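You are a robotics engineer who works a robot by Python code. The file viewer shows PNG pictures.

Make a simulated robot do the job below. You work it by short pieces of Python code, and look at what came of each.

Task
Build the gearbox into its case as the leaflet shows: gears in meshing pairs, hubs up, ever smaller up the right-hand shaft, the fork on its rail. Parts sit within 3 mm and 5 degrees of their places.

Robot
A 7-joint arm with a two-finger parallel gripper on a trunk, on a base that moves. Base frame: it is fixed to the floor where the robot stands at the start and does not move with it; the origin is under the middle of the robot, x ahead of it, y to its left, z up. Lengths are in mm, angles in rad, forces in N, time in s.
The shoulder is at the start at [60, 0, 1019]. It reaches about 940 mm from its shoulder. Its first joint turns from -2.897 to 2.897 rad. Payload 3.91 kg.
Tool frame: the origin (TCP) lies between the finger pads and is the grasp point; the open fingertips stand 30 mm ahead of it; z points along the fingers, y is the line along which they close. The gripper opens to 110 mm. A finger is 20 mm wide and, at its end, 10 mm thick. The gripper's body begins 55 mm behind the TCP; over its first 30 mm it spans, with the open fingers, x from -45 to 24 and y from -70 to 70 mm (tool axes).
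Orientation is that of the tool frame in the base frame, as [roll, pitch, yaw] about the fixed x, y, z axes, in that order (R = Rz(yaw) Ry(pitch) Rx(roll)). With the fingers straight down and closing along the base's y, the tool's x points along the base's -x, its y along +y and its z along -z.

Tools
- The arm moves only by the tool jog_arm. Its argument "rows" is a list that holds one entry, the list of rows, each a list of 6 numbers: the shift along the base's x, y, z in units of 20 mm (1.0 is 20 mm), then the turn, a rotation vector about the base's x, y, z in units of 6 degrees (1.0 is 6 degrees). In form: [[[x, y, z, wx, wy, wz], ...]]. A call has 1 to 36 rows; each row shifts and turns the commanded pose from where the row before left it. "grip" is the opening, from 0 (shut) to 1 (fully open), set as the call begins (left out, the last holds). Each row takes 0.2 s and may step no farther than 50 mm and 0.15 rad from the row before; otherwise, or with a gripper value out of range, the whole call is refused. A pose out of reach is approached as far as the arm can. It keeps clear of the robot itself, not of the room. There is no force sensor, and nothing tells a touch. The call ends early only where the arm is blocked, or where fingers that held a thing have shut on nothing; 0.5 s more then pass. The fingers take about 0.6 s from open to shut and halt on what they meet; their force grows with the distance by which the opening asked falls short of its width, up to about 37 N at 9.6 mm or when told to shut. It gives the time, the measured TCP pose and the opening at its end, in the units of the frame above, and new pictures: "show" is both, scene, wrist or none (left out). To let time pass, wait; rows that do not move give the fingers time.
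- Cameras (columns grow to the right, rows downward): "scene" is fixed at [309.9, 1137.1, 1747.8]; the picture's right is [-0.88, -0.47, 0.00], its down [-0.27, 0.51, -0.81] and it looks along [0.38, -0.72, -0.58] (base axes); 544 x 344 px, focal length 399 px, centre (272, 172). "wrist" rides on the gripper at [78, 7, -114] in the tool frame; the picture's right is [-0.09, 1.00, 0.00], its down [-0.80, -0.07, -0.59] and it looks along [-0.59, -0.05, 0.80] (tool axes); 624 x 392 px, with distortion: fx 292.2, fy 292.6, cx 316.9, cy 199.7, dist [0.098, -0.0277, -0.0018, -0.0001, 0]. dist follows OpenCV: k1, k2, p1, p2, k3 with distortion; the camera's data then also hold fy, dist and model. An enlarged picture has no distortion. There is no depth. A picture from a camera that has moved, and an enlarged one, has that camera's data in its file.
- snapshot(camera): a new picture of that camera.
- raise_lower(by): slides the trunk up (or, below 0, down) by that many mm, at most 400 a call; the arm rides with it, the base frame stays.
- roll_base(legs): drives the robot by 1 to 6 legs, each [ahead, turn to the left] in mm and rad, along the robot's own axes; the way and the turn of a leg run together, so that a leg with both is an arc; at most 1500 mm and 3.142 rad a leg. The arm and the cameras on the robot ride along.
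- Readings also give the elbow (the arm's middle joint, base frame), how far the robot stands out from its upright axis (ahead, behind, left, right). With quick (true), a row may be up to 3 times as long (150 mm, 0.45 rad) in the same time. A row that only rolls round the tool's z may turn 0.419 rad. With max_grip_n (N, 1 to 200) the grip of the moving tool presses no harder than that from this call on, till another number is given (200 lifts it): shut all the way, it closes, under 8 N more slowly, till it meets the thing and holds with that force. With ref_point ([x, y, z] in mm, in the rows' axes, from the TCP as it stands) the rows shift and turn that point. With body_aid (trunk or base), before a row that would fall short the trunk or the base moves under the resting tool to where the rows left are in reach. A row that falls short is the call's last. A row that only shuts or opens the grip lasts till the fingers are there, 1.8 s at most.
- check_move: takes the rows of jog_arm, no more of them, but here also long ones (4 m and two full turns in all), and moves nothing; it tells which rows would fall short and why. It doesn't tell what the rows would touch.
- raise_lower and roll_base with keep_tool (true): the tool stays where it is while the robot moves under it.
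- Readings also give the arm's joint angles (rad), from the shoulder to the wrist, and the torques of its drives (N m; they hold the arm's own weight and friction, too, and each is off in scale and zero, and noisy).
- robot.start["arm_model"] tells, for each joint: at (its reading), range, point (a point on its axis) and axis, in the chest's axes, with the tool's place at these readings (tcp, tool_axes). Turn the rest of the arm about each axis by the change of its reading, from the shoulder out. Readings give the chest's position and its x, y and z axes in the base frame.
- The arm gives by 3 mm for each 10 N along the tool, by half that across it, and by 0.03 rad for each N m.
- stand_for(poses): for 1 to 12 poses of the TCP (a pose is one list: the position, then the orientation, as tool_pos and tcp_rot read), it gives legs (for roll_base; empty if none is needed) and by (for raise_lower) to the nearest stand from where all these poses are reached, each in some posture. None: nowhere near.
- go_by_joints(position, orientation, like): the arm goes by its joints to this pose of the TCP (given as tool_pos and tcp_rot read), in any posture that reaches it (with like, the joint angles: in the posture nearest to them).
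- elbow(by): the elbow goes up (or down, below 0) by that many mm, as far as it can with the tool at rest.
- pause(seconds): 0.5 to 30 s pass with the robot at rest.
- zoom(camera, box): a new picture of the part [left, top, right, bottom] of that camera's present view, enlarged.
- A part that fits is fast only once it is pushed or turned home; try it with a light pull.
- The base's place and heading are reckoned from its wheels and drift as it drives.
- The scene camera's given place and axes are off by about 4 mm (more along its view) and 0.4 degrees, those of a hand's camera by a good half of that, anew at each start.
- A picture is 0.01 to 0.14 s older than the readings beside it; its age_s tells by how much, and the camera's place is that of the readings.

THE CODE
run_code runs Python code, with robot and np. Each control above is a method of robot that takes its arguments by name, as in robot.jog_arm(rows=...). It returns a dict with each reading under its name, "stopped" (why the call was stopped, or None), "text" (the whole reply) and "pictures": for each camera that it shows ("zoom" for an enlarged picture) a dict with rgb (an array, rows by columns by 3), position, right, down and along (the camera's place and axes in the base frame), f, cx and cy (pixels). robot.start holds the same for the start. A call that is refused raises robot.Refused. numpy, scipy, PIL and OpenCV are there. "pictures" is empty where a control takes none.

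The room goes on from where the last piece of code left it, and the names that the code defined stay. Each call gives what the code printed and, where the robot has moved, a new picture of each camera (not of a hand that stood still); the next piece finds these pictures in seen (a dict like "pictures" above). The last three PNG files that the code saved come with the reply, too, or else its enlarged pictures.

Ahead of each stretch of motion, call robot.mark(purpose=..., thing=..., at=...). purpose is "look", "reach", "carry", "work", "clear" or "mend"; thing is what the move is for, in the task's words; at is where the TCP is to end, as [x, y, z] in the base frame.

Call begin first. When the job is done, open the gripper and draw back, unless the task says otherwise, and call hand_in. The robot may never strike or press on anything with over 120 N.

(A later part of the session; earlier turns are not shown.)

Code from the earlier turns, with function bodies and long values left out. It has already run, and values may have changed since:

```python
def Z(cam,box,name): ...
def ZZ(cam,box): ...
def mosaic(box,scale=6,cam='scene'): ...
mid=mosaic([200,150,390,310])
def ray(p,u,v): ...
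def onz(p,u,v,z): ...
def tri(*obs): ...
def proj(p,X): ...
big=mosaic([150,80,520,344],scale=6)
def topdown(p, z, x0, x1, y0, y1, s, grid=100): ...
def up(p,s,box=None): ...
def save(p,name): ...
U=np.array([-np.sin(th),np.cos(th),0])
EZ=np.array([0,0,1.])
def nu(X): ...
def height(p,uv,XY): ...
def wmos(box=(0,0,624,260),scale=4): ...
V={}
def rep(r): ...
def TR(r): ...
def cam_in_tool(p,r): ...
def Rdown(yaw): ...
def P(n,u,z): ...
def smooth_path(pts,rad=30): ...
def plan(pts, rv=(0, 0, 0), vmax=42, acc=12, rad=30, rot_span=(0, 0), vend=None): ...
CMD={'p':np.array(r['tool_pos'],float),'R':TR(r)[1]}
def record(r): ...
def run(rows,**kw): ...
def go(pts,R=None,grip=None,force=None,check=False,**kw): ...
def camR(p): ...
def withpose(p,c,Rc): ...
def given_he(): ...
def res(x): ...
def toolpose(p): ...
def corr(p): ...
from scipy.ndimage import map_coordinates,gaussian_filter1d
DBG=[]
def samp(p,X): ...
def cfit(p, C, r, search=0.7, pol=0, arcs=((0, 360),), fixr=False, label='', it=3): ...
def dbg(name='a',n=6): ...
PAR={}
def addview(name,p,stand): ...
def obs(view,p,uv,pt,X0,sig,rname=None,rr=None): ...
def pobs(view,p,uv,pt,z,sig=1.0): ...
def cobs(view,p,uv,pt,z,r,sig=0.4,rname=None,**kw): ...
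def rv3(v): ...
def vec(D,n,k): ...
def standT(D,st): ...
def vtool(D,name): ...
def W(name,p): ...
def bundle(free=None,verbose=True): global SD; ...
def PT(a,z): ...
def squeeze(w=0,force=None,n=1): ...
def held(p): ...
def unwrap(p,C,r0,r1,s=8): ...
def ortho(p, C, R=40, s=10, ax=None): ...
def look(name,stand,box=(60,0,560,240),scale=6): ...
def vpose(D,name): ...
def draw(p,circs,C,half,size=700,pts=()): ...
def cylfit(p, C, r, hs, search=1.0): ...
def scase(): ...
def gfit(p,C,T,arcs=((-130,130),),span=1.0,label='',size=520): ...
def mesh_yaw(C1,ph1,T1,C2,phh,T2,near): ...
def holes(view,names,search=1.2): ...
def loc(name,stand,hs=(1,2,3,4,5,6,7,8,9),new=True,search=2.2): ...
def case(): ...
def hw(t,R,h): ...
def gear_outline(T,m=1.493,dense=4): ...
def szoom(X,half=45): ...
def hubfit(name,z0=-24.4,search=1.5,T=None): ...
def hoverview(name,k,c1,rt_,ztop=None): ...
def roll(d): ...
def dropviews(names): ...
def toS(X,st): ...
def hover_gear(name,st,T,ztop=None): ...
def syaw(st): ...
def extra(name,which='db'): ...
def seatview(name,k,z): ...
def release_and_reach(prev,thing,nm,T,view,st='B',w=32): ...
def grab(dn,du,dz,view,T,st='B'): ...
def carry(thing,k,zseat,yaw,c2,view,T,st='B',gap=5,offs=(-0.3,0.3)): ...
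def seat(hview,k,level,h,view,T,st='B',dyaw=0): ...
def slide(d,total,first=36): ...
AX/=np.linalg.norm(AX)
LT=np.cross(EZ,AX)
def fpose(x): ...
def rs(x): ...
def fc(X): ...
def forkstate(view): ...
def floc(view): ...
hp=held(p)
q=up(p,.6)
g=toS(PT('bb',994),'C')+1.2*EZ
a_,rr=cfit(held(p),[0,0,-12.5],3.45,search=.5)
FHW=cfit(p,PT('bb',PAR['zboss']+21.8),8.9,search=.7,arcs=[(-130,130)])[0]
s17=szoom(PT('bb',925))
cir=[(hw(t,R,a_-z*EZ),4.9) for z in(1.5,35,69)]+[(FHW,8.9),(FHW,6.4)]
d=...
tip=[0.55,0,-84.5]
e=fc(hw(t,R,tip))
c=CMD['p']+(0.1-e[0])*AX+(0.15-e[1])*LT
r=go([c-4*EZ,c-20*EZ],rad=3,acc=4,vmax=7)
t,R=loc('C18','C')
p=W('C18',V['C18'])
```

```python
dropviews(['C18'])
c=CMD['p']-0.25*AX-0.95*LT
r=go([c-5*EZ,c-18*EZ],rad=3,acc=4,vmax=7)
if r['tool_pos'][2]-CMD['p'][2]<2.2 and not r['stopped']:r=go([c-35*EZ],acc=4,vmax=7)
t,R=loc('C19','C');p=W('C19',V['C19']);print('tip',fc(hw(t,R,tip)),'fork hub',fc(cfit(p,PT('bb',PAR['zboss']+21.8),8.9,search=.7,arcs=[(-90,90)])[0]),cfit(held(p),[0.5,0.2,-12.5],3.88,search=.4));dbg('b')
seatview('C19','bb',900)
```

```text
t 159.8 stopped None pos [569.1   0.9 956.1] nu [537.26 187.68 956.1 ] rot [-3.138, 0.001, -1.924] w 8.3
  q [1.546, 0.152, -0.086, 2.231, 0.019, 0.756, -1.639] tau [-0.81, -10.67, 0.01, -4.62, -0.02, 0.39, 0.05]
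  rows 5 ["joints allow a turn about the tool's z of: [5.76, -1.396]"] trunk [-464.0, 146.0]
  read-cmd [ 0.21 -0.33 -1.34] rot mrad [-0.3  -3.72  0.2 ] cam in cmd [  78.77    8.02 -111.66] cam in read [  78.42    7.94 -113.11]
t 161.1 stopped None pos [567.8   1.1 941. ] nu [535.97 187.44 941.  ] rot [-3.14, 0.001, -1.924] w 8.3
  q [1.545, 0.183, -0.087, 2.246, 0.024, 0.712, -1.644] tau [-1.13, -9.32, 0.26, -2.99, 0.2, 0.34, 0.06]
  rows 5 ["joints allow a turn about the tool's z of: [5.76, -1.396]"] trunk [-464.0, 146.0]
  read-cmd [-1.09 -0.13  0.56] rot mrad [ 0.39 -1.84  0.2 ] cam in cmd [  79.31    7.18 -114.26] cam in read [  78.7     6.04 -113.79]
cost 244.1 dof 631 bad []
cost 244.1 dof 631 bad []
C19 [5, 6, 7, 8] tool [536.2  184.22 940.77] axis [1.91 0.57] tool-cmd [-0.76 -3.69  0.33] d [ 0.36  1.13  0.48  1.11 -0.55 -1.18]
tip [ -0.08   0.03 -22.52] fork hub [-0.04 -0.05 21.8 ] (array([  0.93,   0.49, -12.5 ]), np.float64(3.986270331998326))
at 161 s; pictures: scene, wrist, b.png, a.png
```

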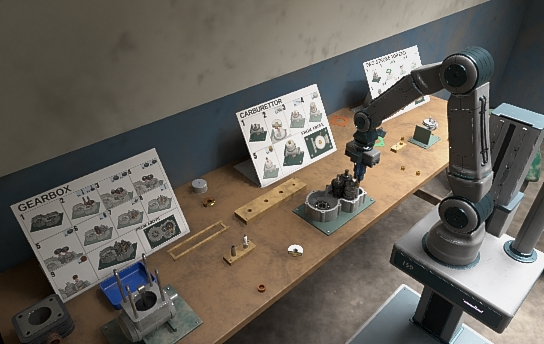

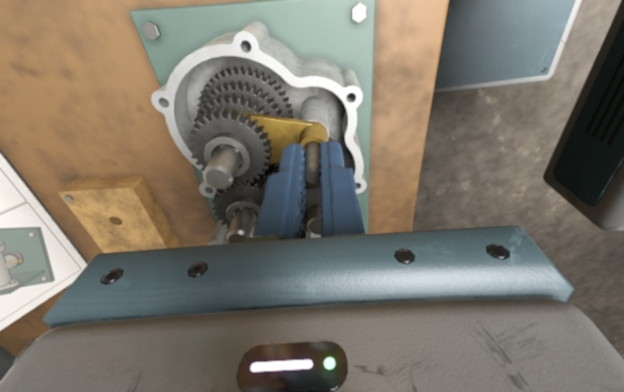

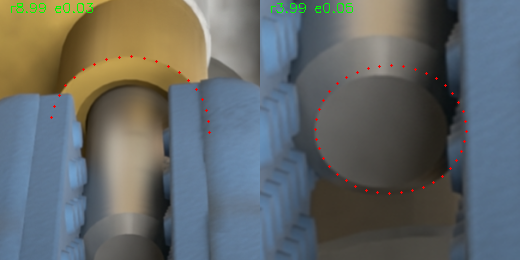

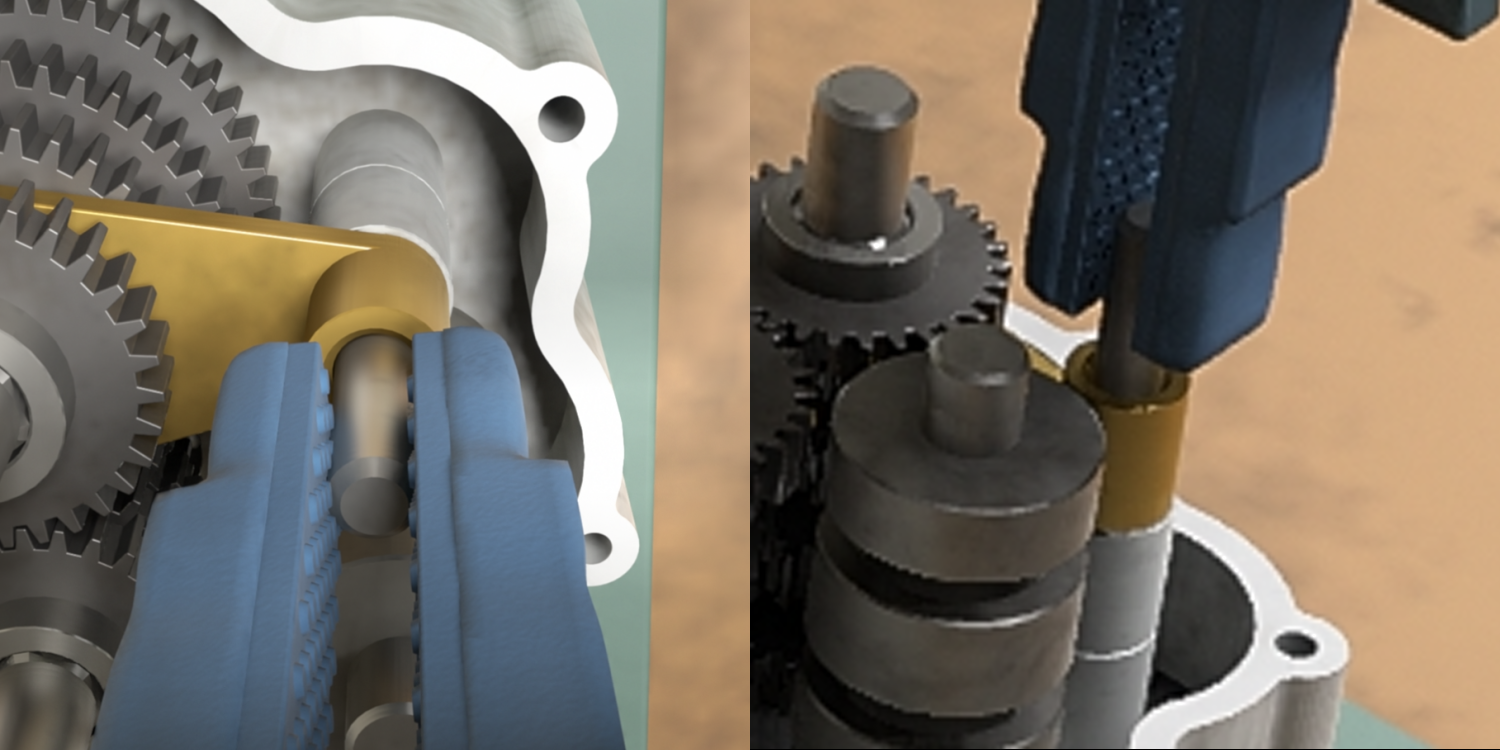

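```python
dropviews(['C19'])
X=onz(W('scene',mid),370,821,813);ssp=szoom(X);Cs,rs_=cfit(ssp,X,11,search=1.2);print(nu(Cs),rs_);DBG.clear()
save(draw(ssp,[(Cs,rs_),(Cs-12*EZ,rs_)],Cs,25,500),'b')
c=CMD['p'];robot.mark(purpose='clear',thing='rail',at=(c+45*EZ).round().tolist())
squeeze(38)
g=toS(Cs+45*EZ,'C')+1.2*EZ
robot.mark(purpose='reach',thing='spacer',at=(g-24*EZ).round().tolist())
r=go([c+50*EZ,np.r_[g[:2],975]-20*U,g],rad=[22,85],acc=12,vmax=46)
p=look('C20','C',box=(130,20,470,230));save(up(p,.6),'a')
```

```text
[488.5  690.24 813.  ] 11.418035499004564
t 161.8 stopped None pos [567.6   1.5 940.2] nu [535.65 187.75 940.2 ] rot [-3.138, 0.001, -1.924] w 37.4
  q [1.545, 0.185, -0.087, 2.25, 0.023, 0.705, -1.642] tau [0.28, -10.09, -0.34, -5.49, 0.06, 0.09, -0.01]
  rows 1 ["joints allow a turn about the tool's z of: [5.76, -1.396]"] trunk [-464.0, 146.0]
  read-cmd [-1.29  0.27 -0.24] rot mrad [-0.3  -3.72  0.2 ] cam in cmd [  77.75    7.86 -113.76] cam in read [  77.45    6.17 -114.1 ]
t 165.8 stopped None pos [691.6 495.  859.7] nu [490.77 694.61 859.7 ] rot [-3.138, 0.0, -1.924] w 37.4
  q [0.733, 0.775, 0.244, 1.534, -0.229, 0.86, -0.4] tau [-0.27, -21.35, 1.88, -5.17, -0.06, -0.01, 0.01]
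  rows 18 ["joints allow a turn about the tool's z of: [4.189, -3.142]"] trunk [-464.0, 146.0]
  read-cmd [-0.42  1.27 -0.14] rot mrad [-1.24 -3.37  0.2 ] cam in cmd [  78.2     6.45 -113.06] cam in read [  79.24    5.23 -113.22]
at 166 s; pictures: scene, wrist, b.png, a.png
```

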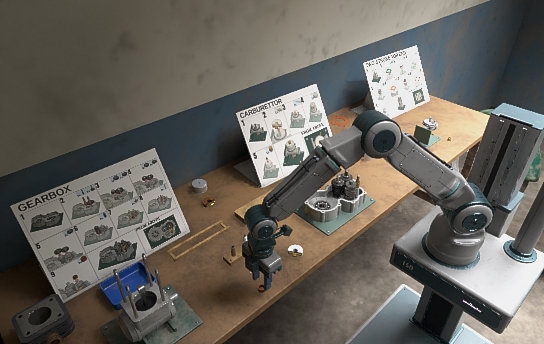

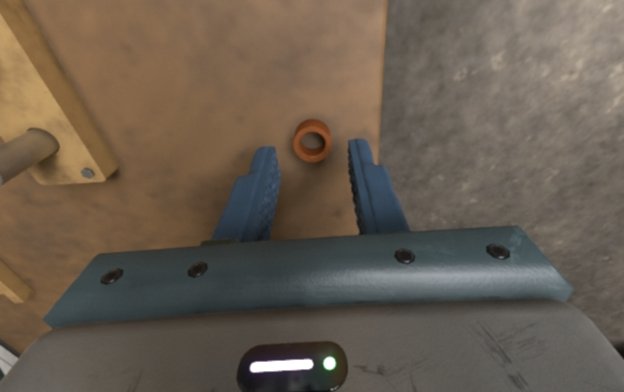

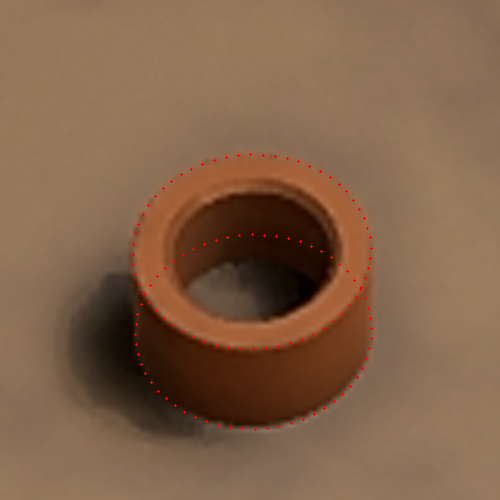

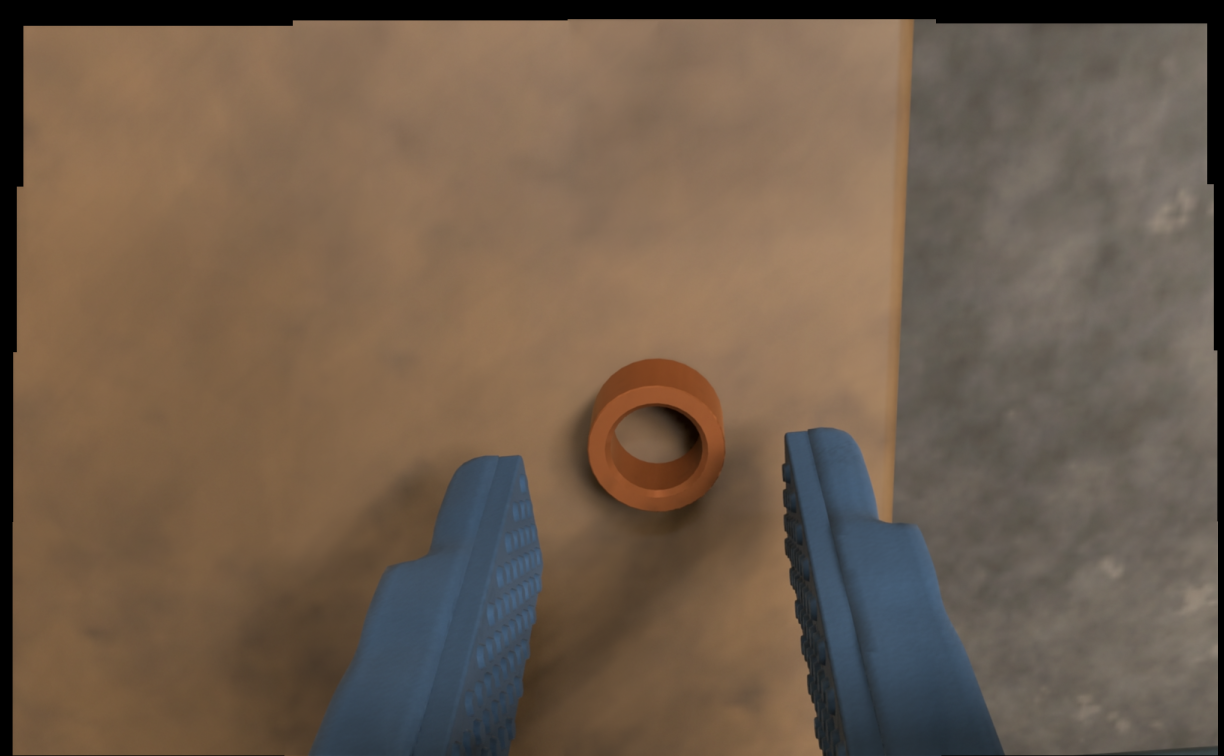

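```python
hp=held(p);a_,rr=cfit(hp,onz(hp,656/.6,448/.6,-46),11.4,search=.5);b_,rb=cfit(hp,a_,8.7,search=.4);print(a_,rr,b_,rb);RS=rr;dropviews(['C20'])
g=CMD['p']+a_[0]*LT-a_[1]*AX-25*EZ
go([g+13*EZ,g],rad=6,acc=8);r=squeeze()
look('C21','C',box=(200,60,430,230));a_,rr=cfit(held(V['C21']),[0,0,-21],11.4,search=1.2);print(a_,rr);dropviews(['C21'])
assert 20.5<r['width']<23.5
robot.mark(purpose='carry',thing='spacer',at=toS(PT('bo',935),'C').round().tolist())
c=CMD['p'];g=toS(PT('so',PAR['zso']+33+5)-a_[0]*LT,'C')+1.2*EZ+P(0.3,0.3,0)
r=go([np.r_[c[:2],985],g+28*EZ,g],rad=[85,22],acc=10,vmax=44)
t,R=loc('C22','C');p=W('C22',V['C22']);a_,rr=cfit(held(p),a_,11.4,search=.6);print(a_,rr);dbg('b')
H=hw(t,R,a_);print('spacer-shaft',nu(H-PT('so','zso')))
s_=szoom(H);cir=[(H,11.4),(H,8.7),(H-12*EZ,11.4),(PT('t4','zt4'),12.9),(PT('so',PAR['zso']-15),7.4)]
save(np.hstack([draw(p,cir,H-10*EZ,30,800),draw(s_,cir,H-15*EZ,35,800)]),'a')
```

```text
[ -0.59  -0.48 -46.  ] 11.406511200940127 [ -0.43  -0.54 -46.  ] 8.571748078558759
t 167.0 stopped None pos [690.9 493.  832.9] nu [490.76 692.49 832.9 ] rot [-3.138, 0.0, -1.924] w 37.4
  q [0.724, 0.817, 0.232, 1.541, -0.237, 0.81, -0.394] tau [-0.59, -21.09, 1.89, -5.56, -0.02, 0.13, -0.03]
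  rows 4 ["joints allow a turn about the tool's z of: [4.189, -3.142]"] trunk [-464.0, 146.0]
  read-cmd [-1.37 -0.01 -1.94] rot mrad [-1.24 -3.37  0.2 ] cam in cmd [  77.75    7.31 -111.76] cam in read [  77.26    5.64 -113.72]
t 167.6 stopped None pos [690.8 493.  832.8] nu [490.67 692.46 832.8 ] rot [-3.138, 0.0, -1.924] w 21.2
  q [0.724, 0.817, 0.232, 1.541, -0.237, 0.81, -0.393] tau [-0.04, -21.05, 1.88, -5.8, 0.02, 0.1, 0.01]
  rows 1 ["joints allow a turn about the tool's z of: [4.189, -3.142]"] trunk [-464.0, 146.0]
  read-cmd [-1.47 -0.01 -2.04] rot mrad [-1.24 -3.37  0.2 ] cam in cmd [  77.78    7.4  -111.66] cam in read [  77.26    5.64 -113.72]
[  0.73  -0.05 -21.  ] 11.554607344867307
t 172.1 stopped None pos [613.2 -16.6 961. ] nu [584.67 185.62 961.  ] rot [-3.138, 0.0, -1.924] w 21.2
  q [1.637, 0.25, 0.016, 2.07, -0.007, 0.819, -1.613] tau [-0.08, -11.61, -0.32, -5.88, -0.04, -0.01, -0.02]
  rows 20 ["joints allow a turn about the tool's z of: [5.585, -1.571]"] trunk [-464.0, 146.0]
  read-cmd [-2.84  0.35 -2.44] rot mrad [-1.24 -3.37  0.2 ] cam in cmd [  79.27    8.75 -112.86] cam in read [  78.62    5.56 -115.32]
cost 236.6 dof 629 bad []
cost 236.6 dof 629 bad []
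C22 [5, 6, 7] tool [585.29 181.88 961.54] axis [ 1.96 -2.55] tool-cmd [-2.18 -4.34 -1.9 ] d [ 0.21  0.46 -0.17  0.62 -0.17 -1.03]
[  0.74  -0.08 -21.  ] 11.538447113421785
spacer-shaft [-1.2  -1.35 16.53]
at 172 s; pictures: scene, wrist, b.png, a.png
```

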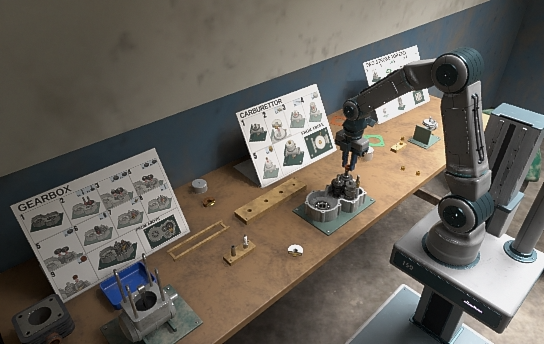

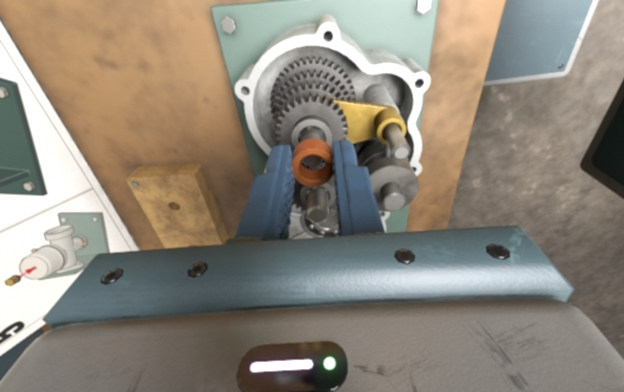

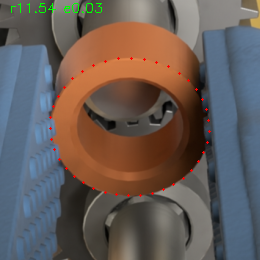

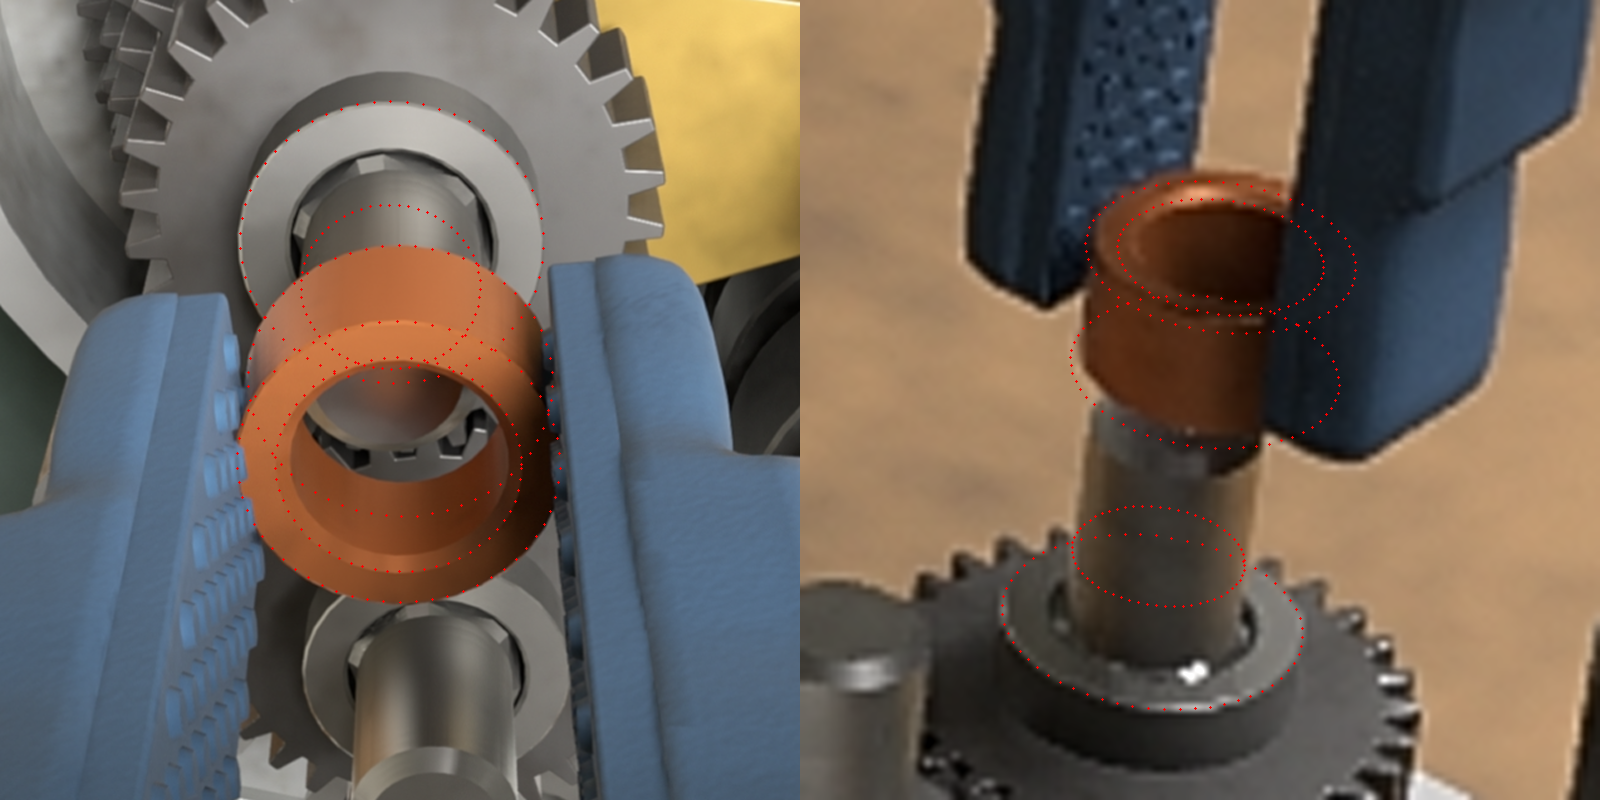

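```python
h=np.array([-0.05,-0.05,-19.6]);d=PT('so',PAR['zso']+12+1.6)-hw(t,R,h);print(nu(d))
r=go([CMD['p']+d-P(0.5,0.4,0)],acc=6)
t,R=loc('C23','C');e=hw(t,R,h)-PT('so',PAR['zso']+12);print('err',nu(e))
if np.hypot(*e[:2])<1.6:
    d=PT('so',PAR['zt4']+12)-hw(t,R,h);c=CMD['p']+np.r_[d[:2]*0.8,0]
    r=go([c-1.2*EZ,c+(d[2]-1.3)*EZ],rad=1,acc=4,vmax=7)
    t,R=loc('C24','C');print('seat',nu(hw(t,R,h)-PT('so',PAR['zt4']+12)),cfit(held(V['C24']),a_,11.5,search=.6,arcs=[(-120,120)]));DBG.clear();seatview('C24','bo',905)
else:seatview('C23','bo',925)
```

```text
[ 1.24  2.14 -4.33]
t 173.0 stopped None pos [615.5 -14.6 958.2] nu [586.18 188.27 958.2 ] rot [-3.138, 0.0, -1.924] w 21.2
  q [1.632, 0.26, 0.016, 2.072, -0.007, 0.806, -1.606] tau [-0.14, -12.05, 0.04, -5.31, 0.04, 0.02, -0.02]
  rows 2 ["joints allow a turn about the tool's z of: [5.585, -1.571]"] trunk [-464.0, 146.0]
  read-cmd [-1.81  0.96 -0.91] rot mrad [-1.24 -3.37  0.2 ] cam in cmd [  79.21    7.99 -111.49] cam in read [  79.47    5.57 -112.42]
cost 243.8 dof 643 bad []
cost 243.7 dof 643 bad []
C23 [3, 5, 6, 7] tool [586.63 184.14 956.93] axis [ 2.05 -0.73] tool-cmd [-1.58 -3.83 -2.18] d [ 0.11  0.69  0.73  0.17  0.23 -1.2 ]
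err [0.1  0.15 1.32]
t 174.4 stopped None pos [614.8 -16.2 936.1] nu [586.05 186.53 936.1 ] rot [-3.138, 0.001, -1.924] w 21.2
  q [1.63, 0.3, 0.012, 2.094, -0.007, 0.744, -1.607] tau [0.22, -11.93, 0.54, -4.4, 0.07, -0.12, -0.04]
  rows 6 ["joints allow a turn about the tool's z of: [5.585, -1.92]"] trunk [-464.0, 146.0]
  read-cmd [-2.4  -0.56  1.72] rot mrad [-0.3  -3.72  0.2 ] cam in cmd [  78.89    7.67 -114.32] cam in read [  77.42    5.22 -112.7 ]
cost 245.2 dof 655 bad []
cost 245.2 dof 655 bad []
C24 [5, 6, 7] tool [586.82 183.91 934.07] axis [ 1.59 -1.5 ] tool-cmd [-1.3  -3.93 -0.3 ] d [-0.    0.43 -0.14  0.38 -0.06 -0.71]
seat [ 0.29 -0.09  0.58] (array([  0.76,  -0.08, -21.  ]), np.float64(11.558037257211373))
at 174 s; pictures: scene, wrist, a.png
```

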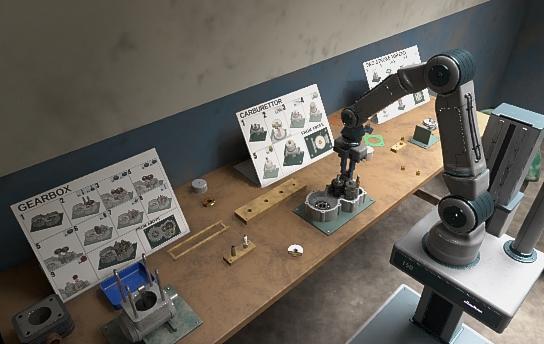

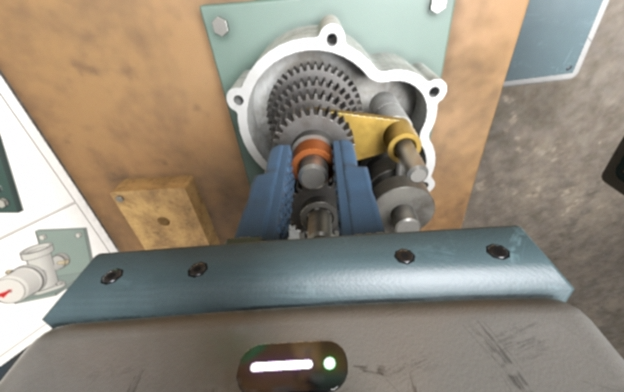

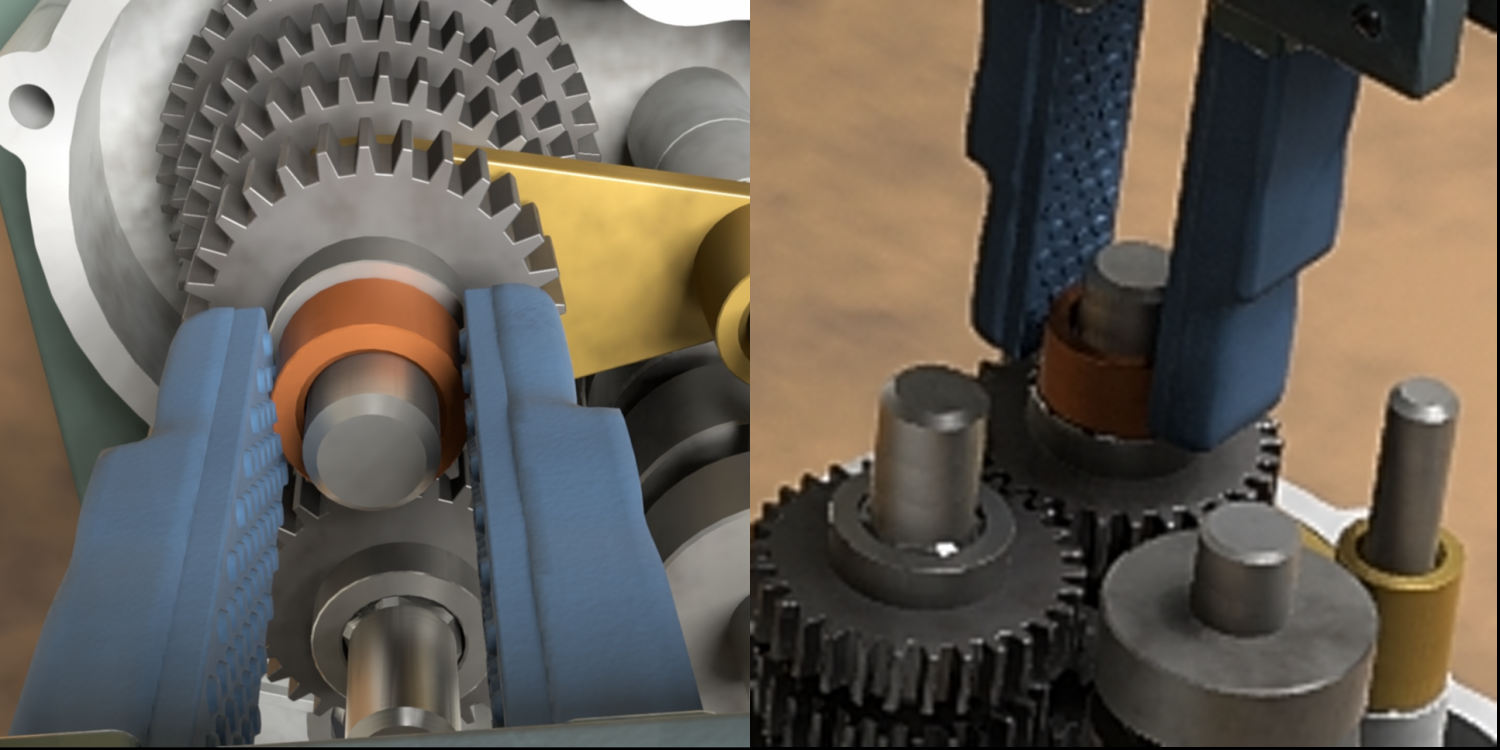

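```python
dropviews(['C23','C24'])
c=CMD['p'];g=c+P(-25,0,125);robot.mark(purpose='clear',thing='spacer',at=g.round().tolist())
squeeze(44)
r=go([c+55*EZ,g],rad=20,acc=12)
t,R=loc('C25','C');p=W('C25',V['C25']);sF=szoom(PT('bo',890))
Z0=PAR['zring']
for nm,k,z,rr,arcs in[('left shaft top','bi',Z0+90,5.87,None),('right shaft top','bo',Z0+90,5.87,None),('left top hub','bi',Z0+68,12.9,[(-110,110)]),('spacer top','bo',Z0+80,11.4,[(-110,110)]),('drum body top','bd',Z0+76,18.6,None),('fork hub top','bb',PAR['zboss']+21.8,8.9,[(-110,110)]),('rail top','bb',PAR['zboss']+50,3.45,None)]:
    kw={} if arcs is None else dict(arcs=arcs);X=PT(k,z)
    a=cfit(p,X,rr,search=.6,label=nm[:9],**kw)[0];b=cfit(sF,X,rr,search=.8,fixr=True,**kw)[0]
    Y,e=tri((p,*proj(p,a)),(sF,*proj(sF,b)));print(nm,nu(Y-X),e)
DBG.clear()
save(np.hstack([draw(p,[],PT('bo',900)+P(-22,22,0),70,800),draw(sF,[],PT('bo',885)+P(-22,22,0),75,800)]),'a')
now=mosaic([150,80,520,344],scale=3);save(np.vstack([up(big,0.5)['rgb'],now['rgb']]),'b')
```

```text
t 175.0 stopped None pos [615.3 -16.6 933.5] nu [586.65 186.31 933.5 ] rot [-3.138, 0.001, -1.924] w 44.4
  q [1.63, 0.302, 0.014, 2.096, -0.005, 0.74, -1.609] tau [-0.51, -13.26, -0.24, -5.5, -0.03, 0.01, 0.02]
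  rows 1 ["joints allow a turn about the tool's z of: [5.585, -1.92]"] trunk [-464.0, 146.0]
  read-cmd [-1.9  -0.96 -0.88] rot mrad [-0.3  -3.72  0.2 ] cam in cmd [  78.72    8.37 -112.82] cam in read [  77.05    6.53 -113.8 ]
t 176.8 stopped None pos [ 594.2   -8.1 1059.3] nu [ 563.93  187.42 1059.3 ] rot [-3.138, 0.001, -1.924] w 44.4
  q [1.613, 0.07, -0.007, 1.993, 0.0, 1.075, -1.616] tau [0.41, -9.97, -0.3, -7.42, -0.01, 0.14, -0.08]
  rows 7 ["joints allow a turn about the tool's z of: [4.538, -1.396]"] trunk [-464.0, 146.0]
  read-cmd [ 0.62 -0.66 -0.08] rot mrad [-0.3  -3.72  0.2 ] cam in cmd [  78.03    6.48 -114.52] cam in read [  77.5     6.89 -114.7 ]
cost 250.7 dof 651 bad []
cost 251.0 dof 651 bad []
C25 [1, 2, 3, 4, 5, 6, 7, 8] tool [ 563.58  184.86 1058.21] axis [ 3.65 -1.41] tool-cmd [ 0.46 -2.98 -1.17] d [ 0.49  0.32 -1.26 -0.55 -0.8  -1.33]
left shaft top [ 0.21 -0.04  0.02] [0.07, 0.07]
right shaft top [ 0.16 -0.01 -0.01] [0.04, 0.04]
left top hub [ 0.06 -0.03 -0.65] [0.14, 0.14]
spacer top [ 0.36  0.22 -0.44] [0.11, 0.11]
drum body top [-0.45  0.35 -0.24] [0.28, 0.28]
fork hub top [-0.07  0.17 -0.19] [0.07, 0.07]
rail top [-0.11  0.23 -0.14] [0.09, 0.09]
at 177 s; pictures: scene, wrist, a.png, b.png
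```

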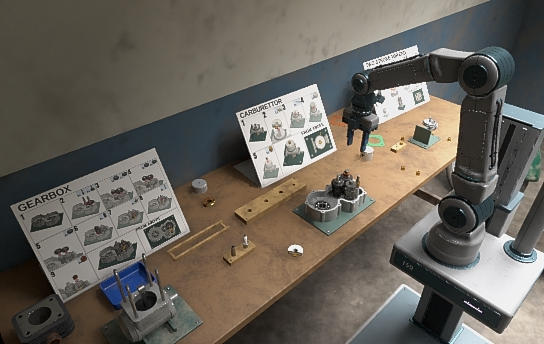

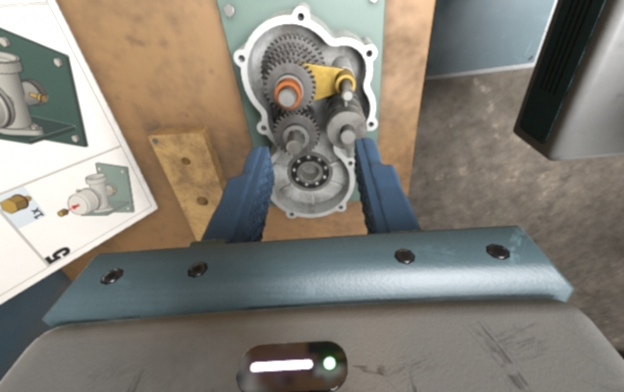

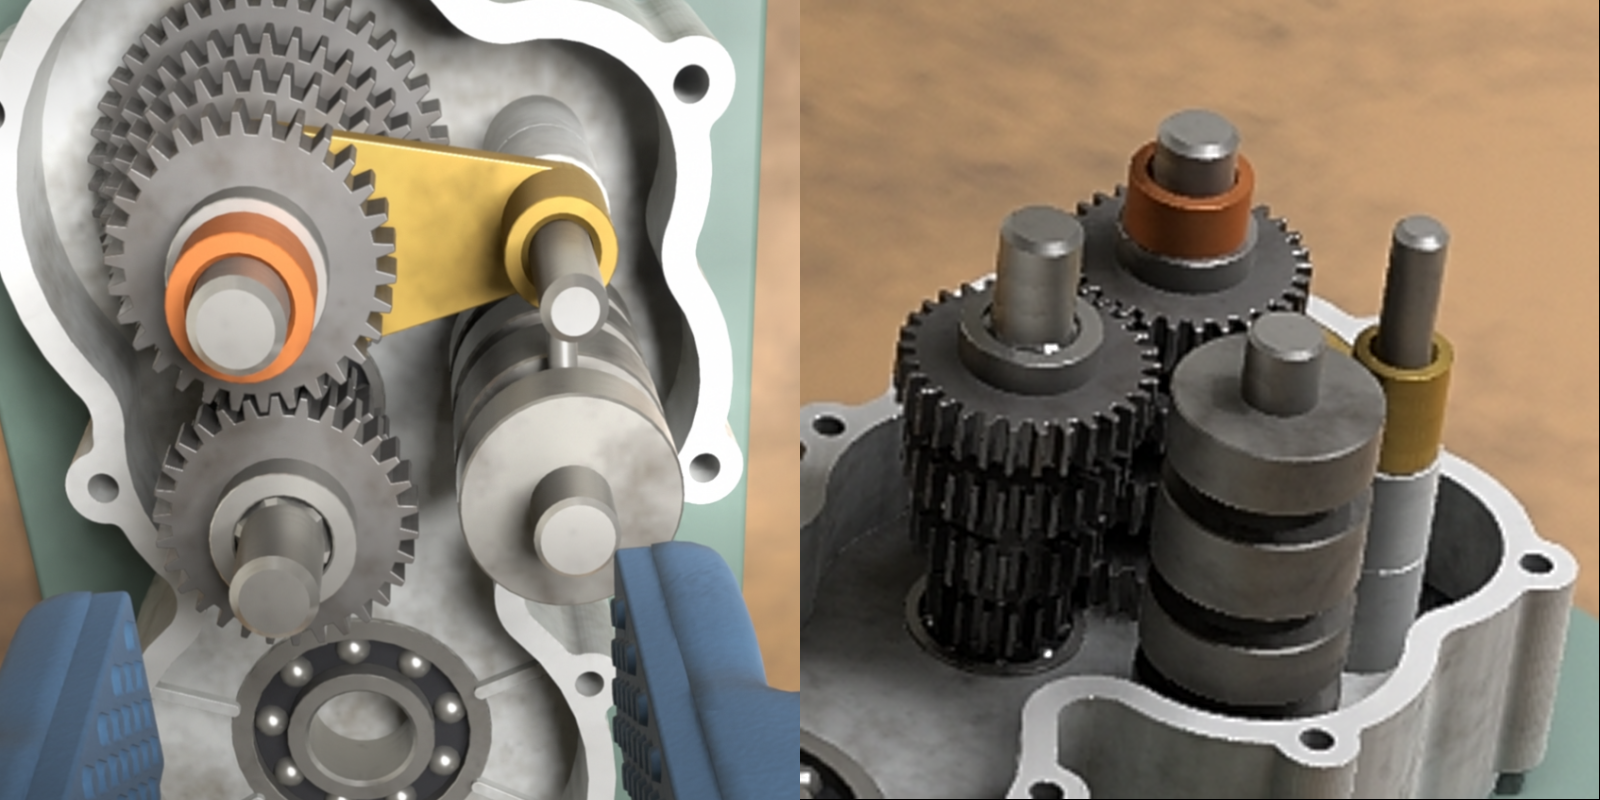

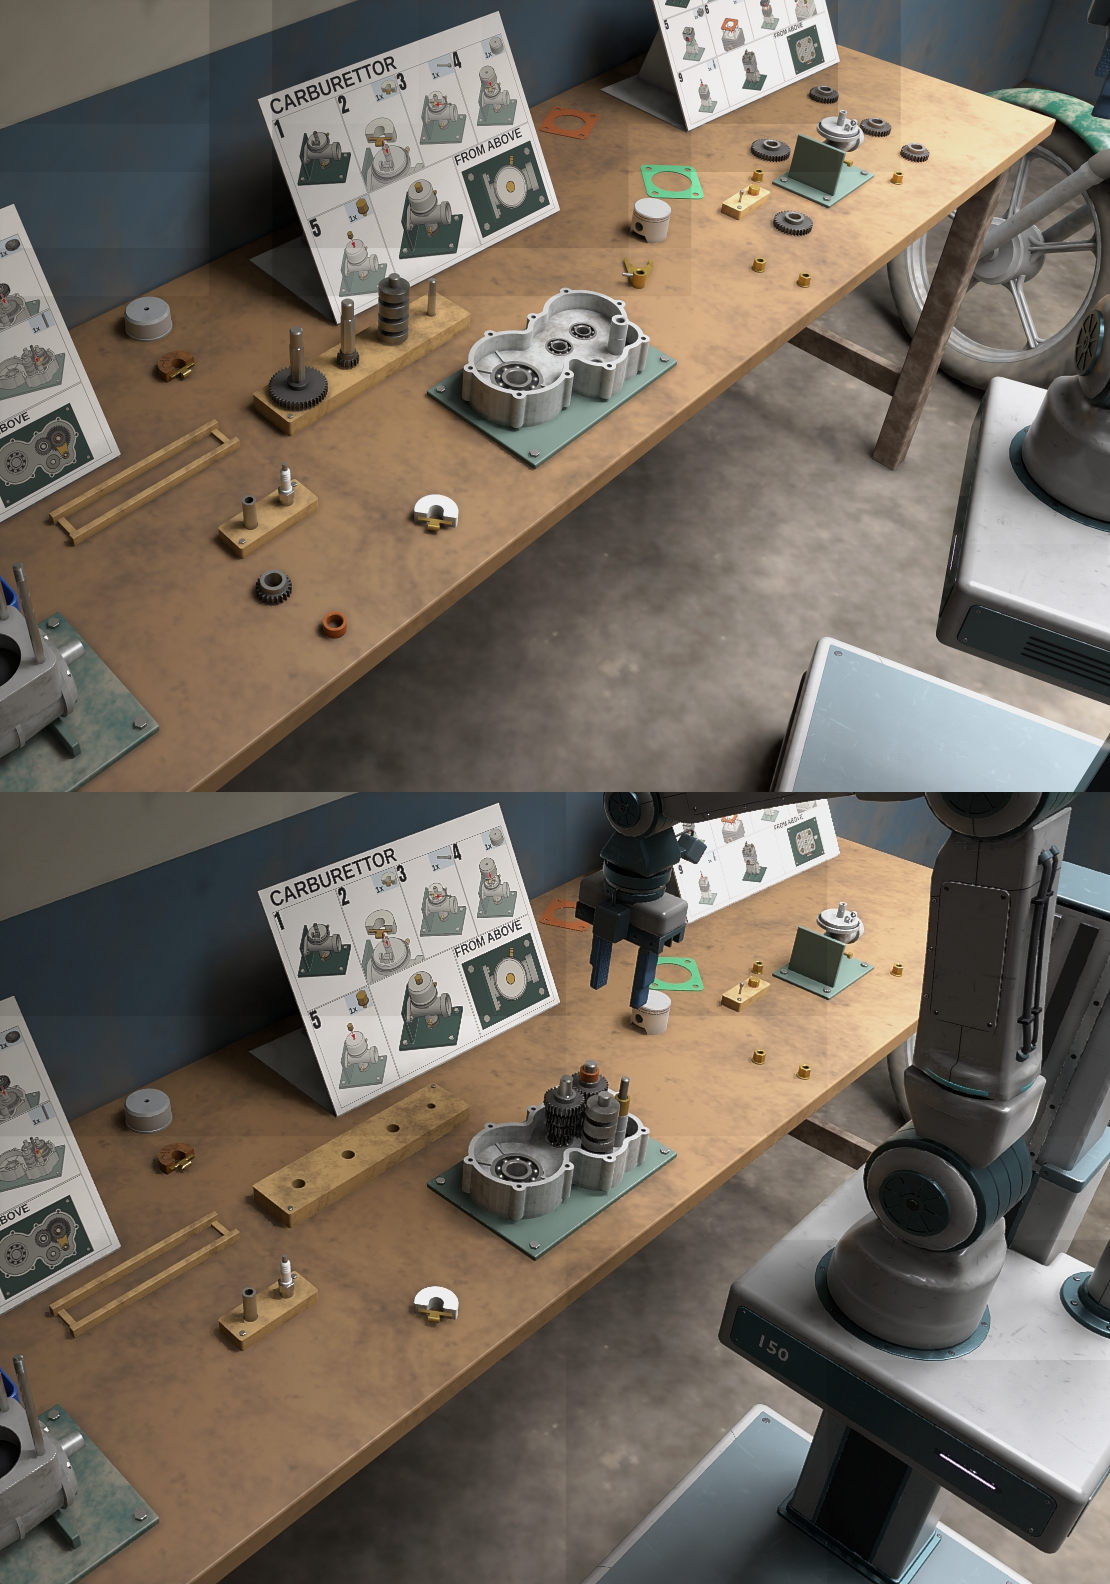

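Request:
hand_in()

```text
Handed in.
```

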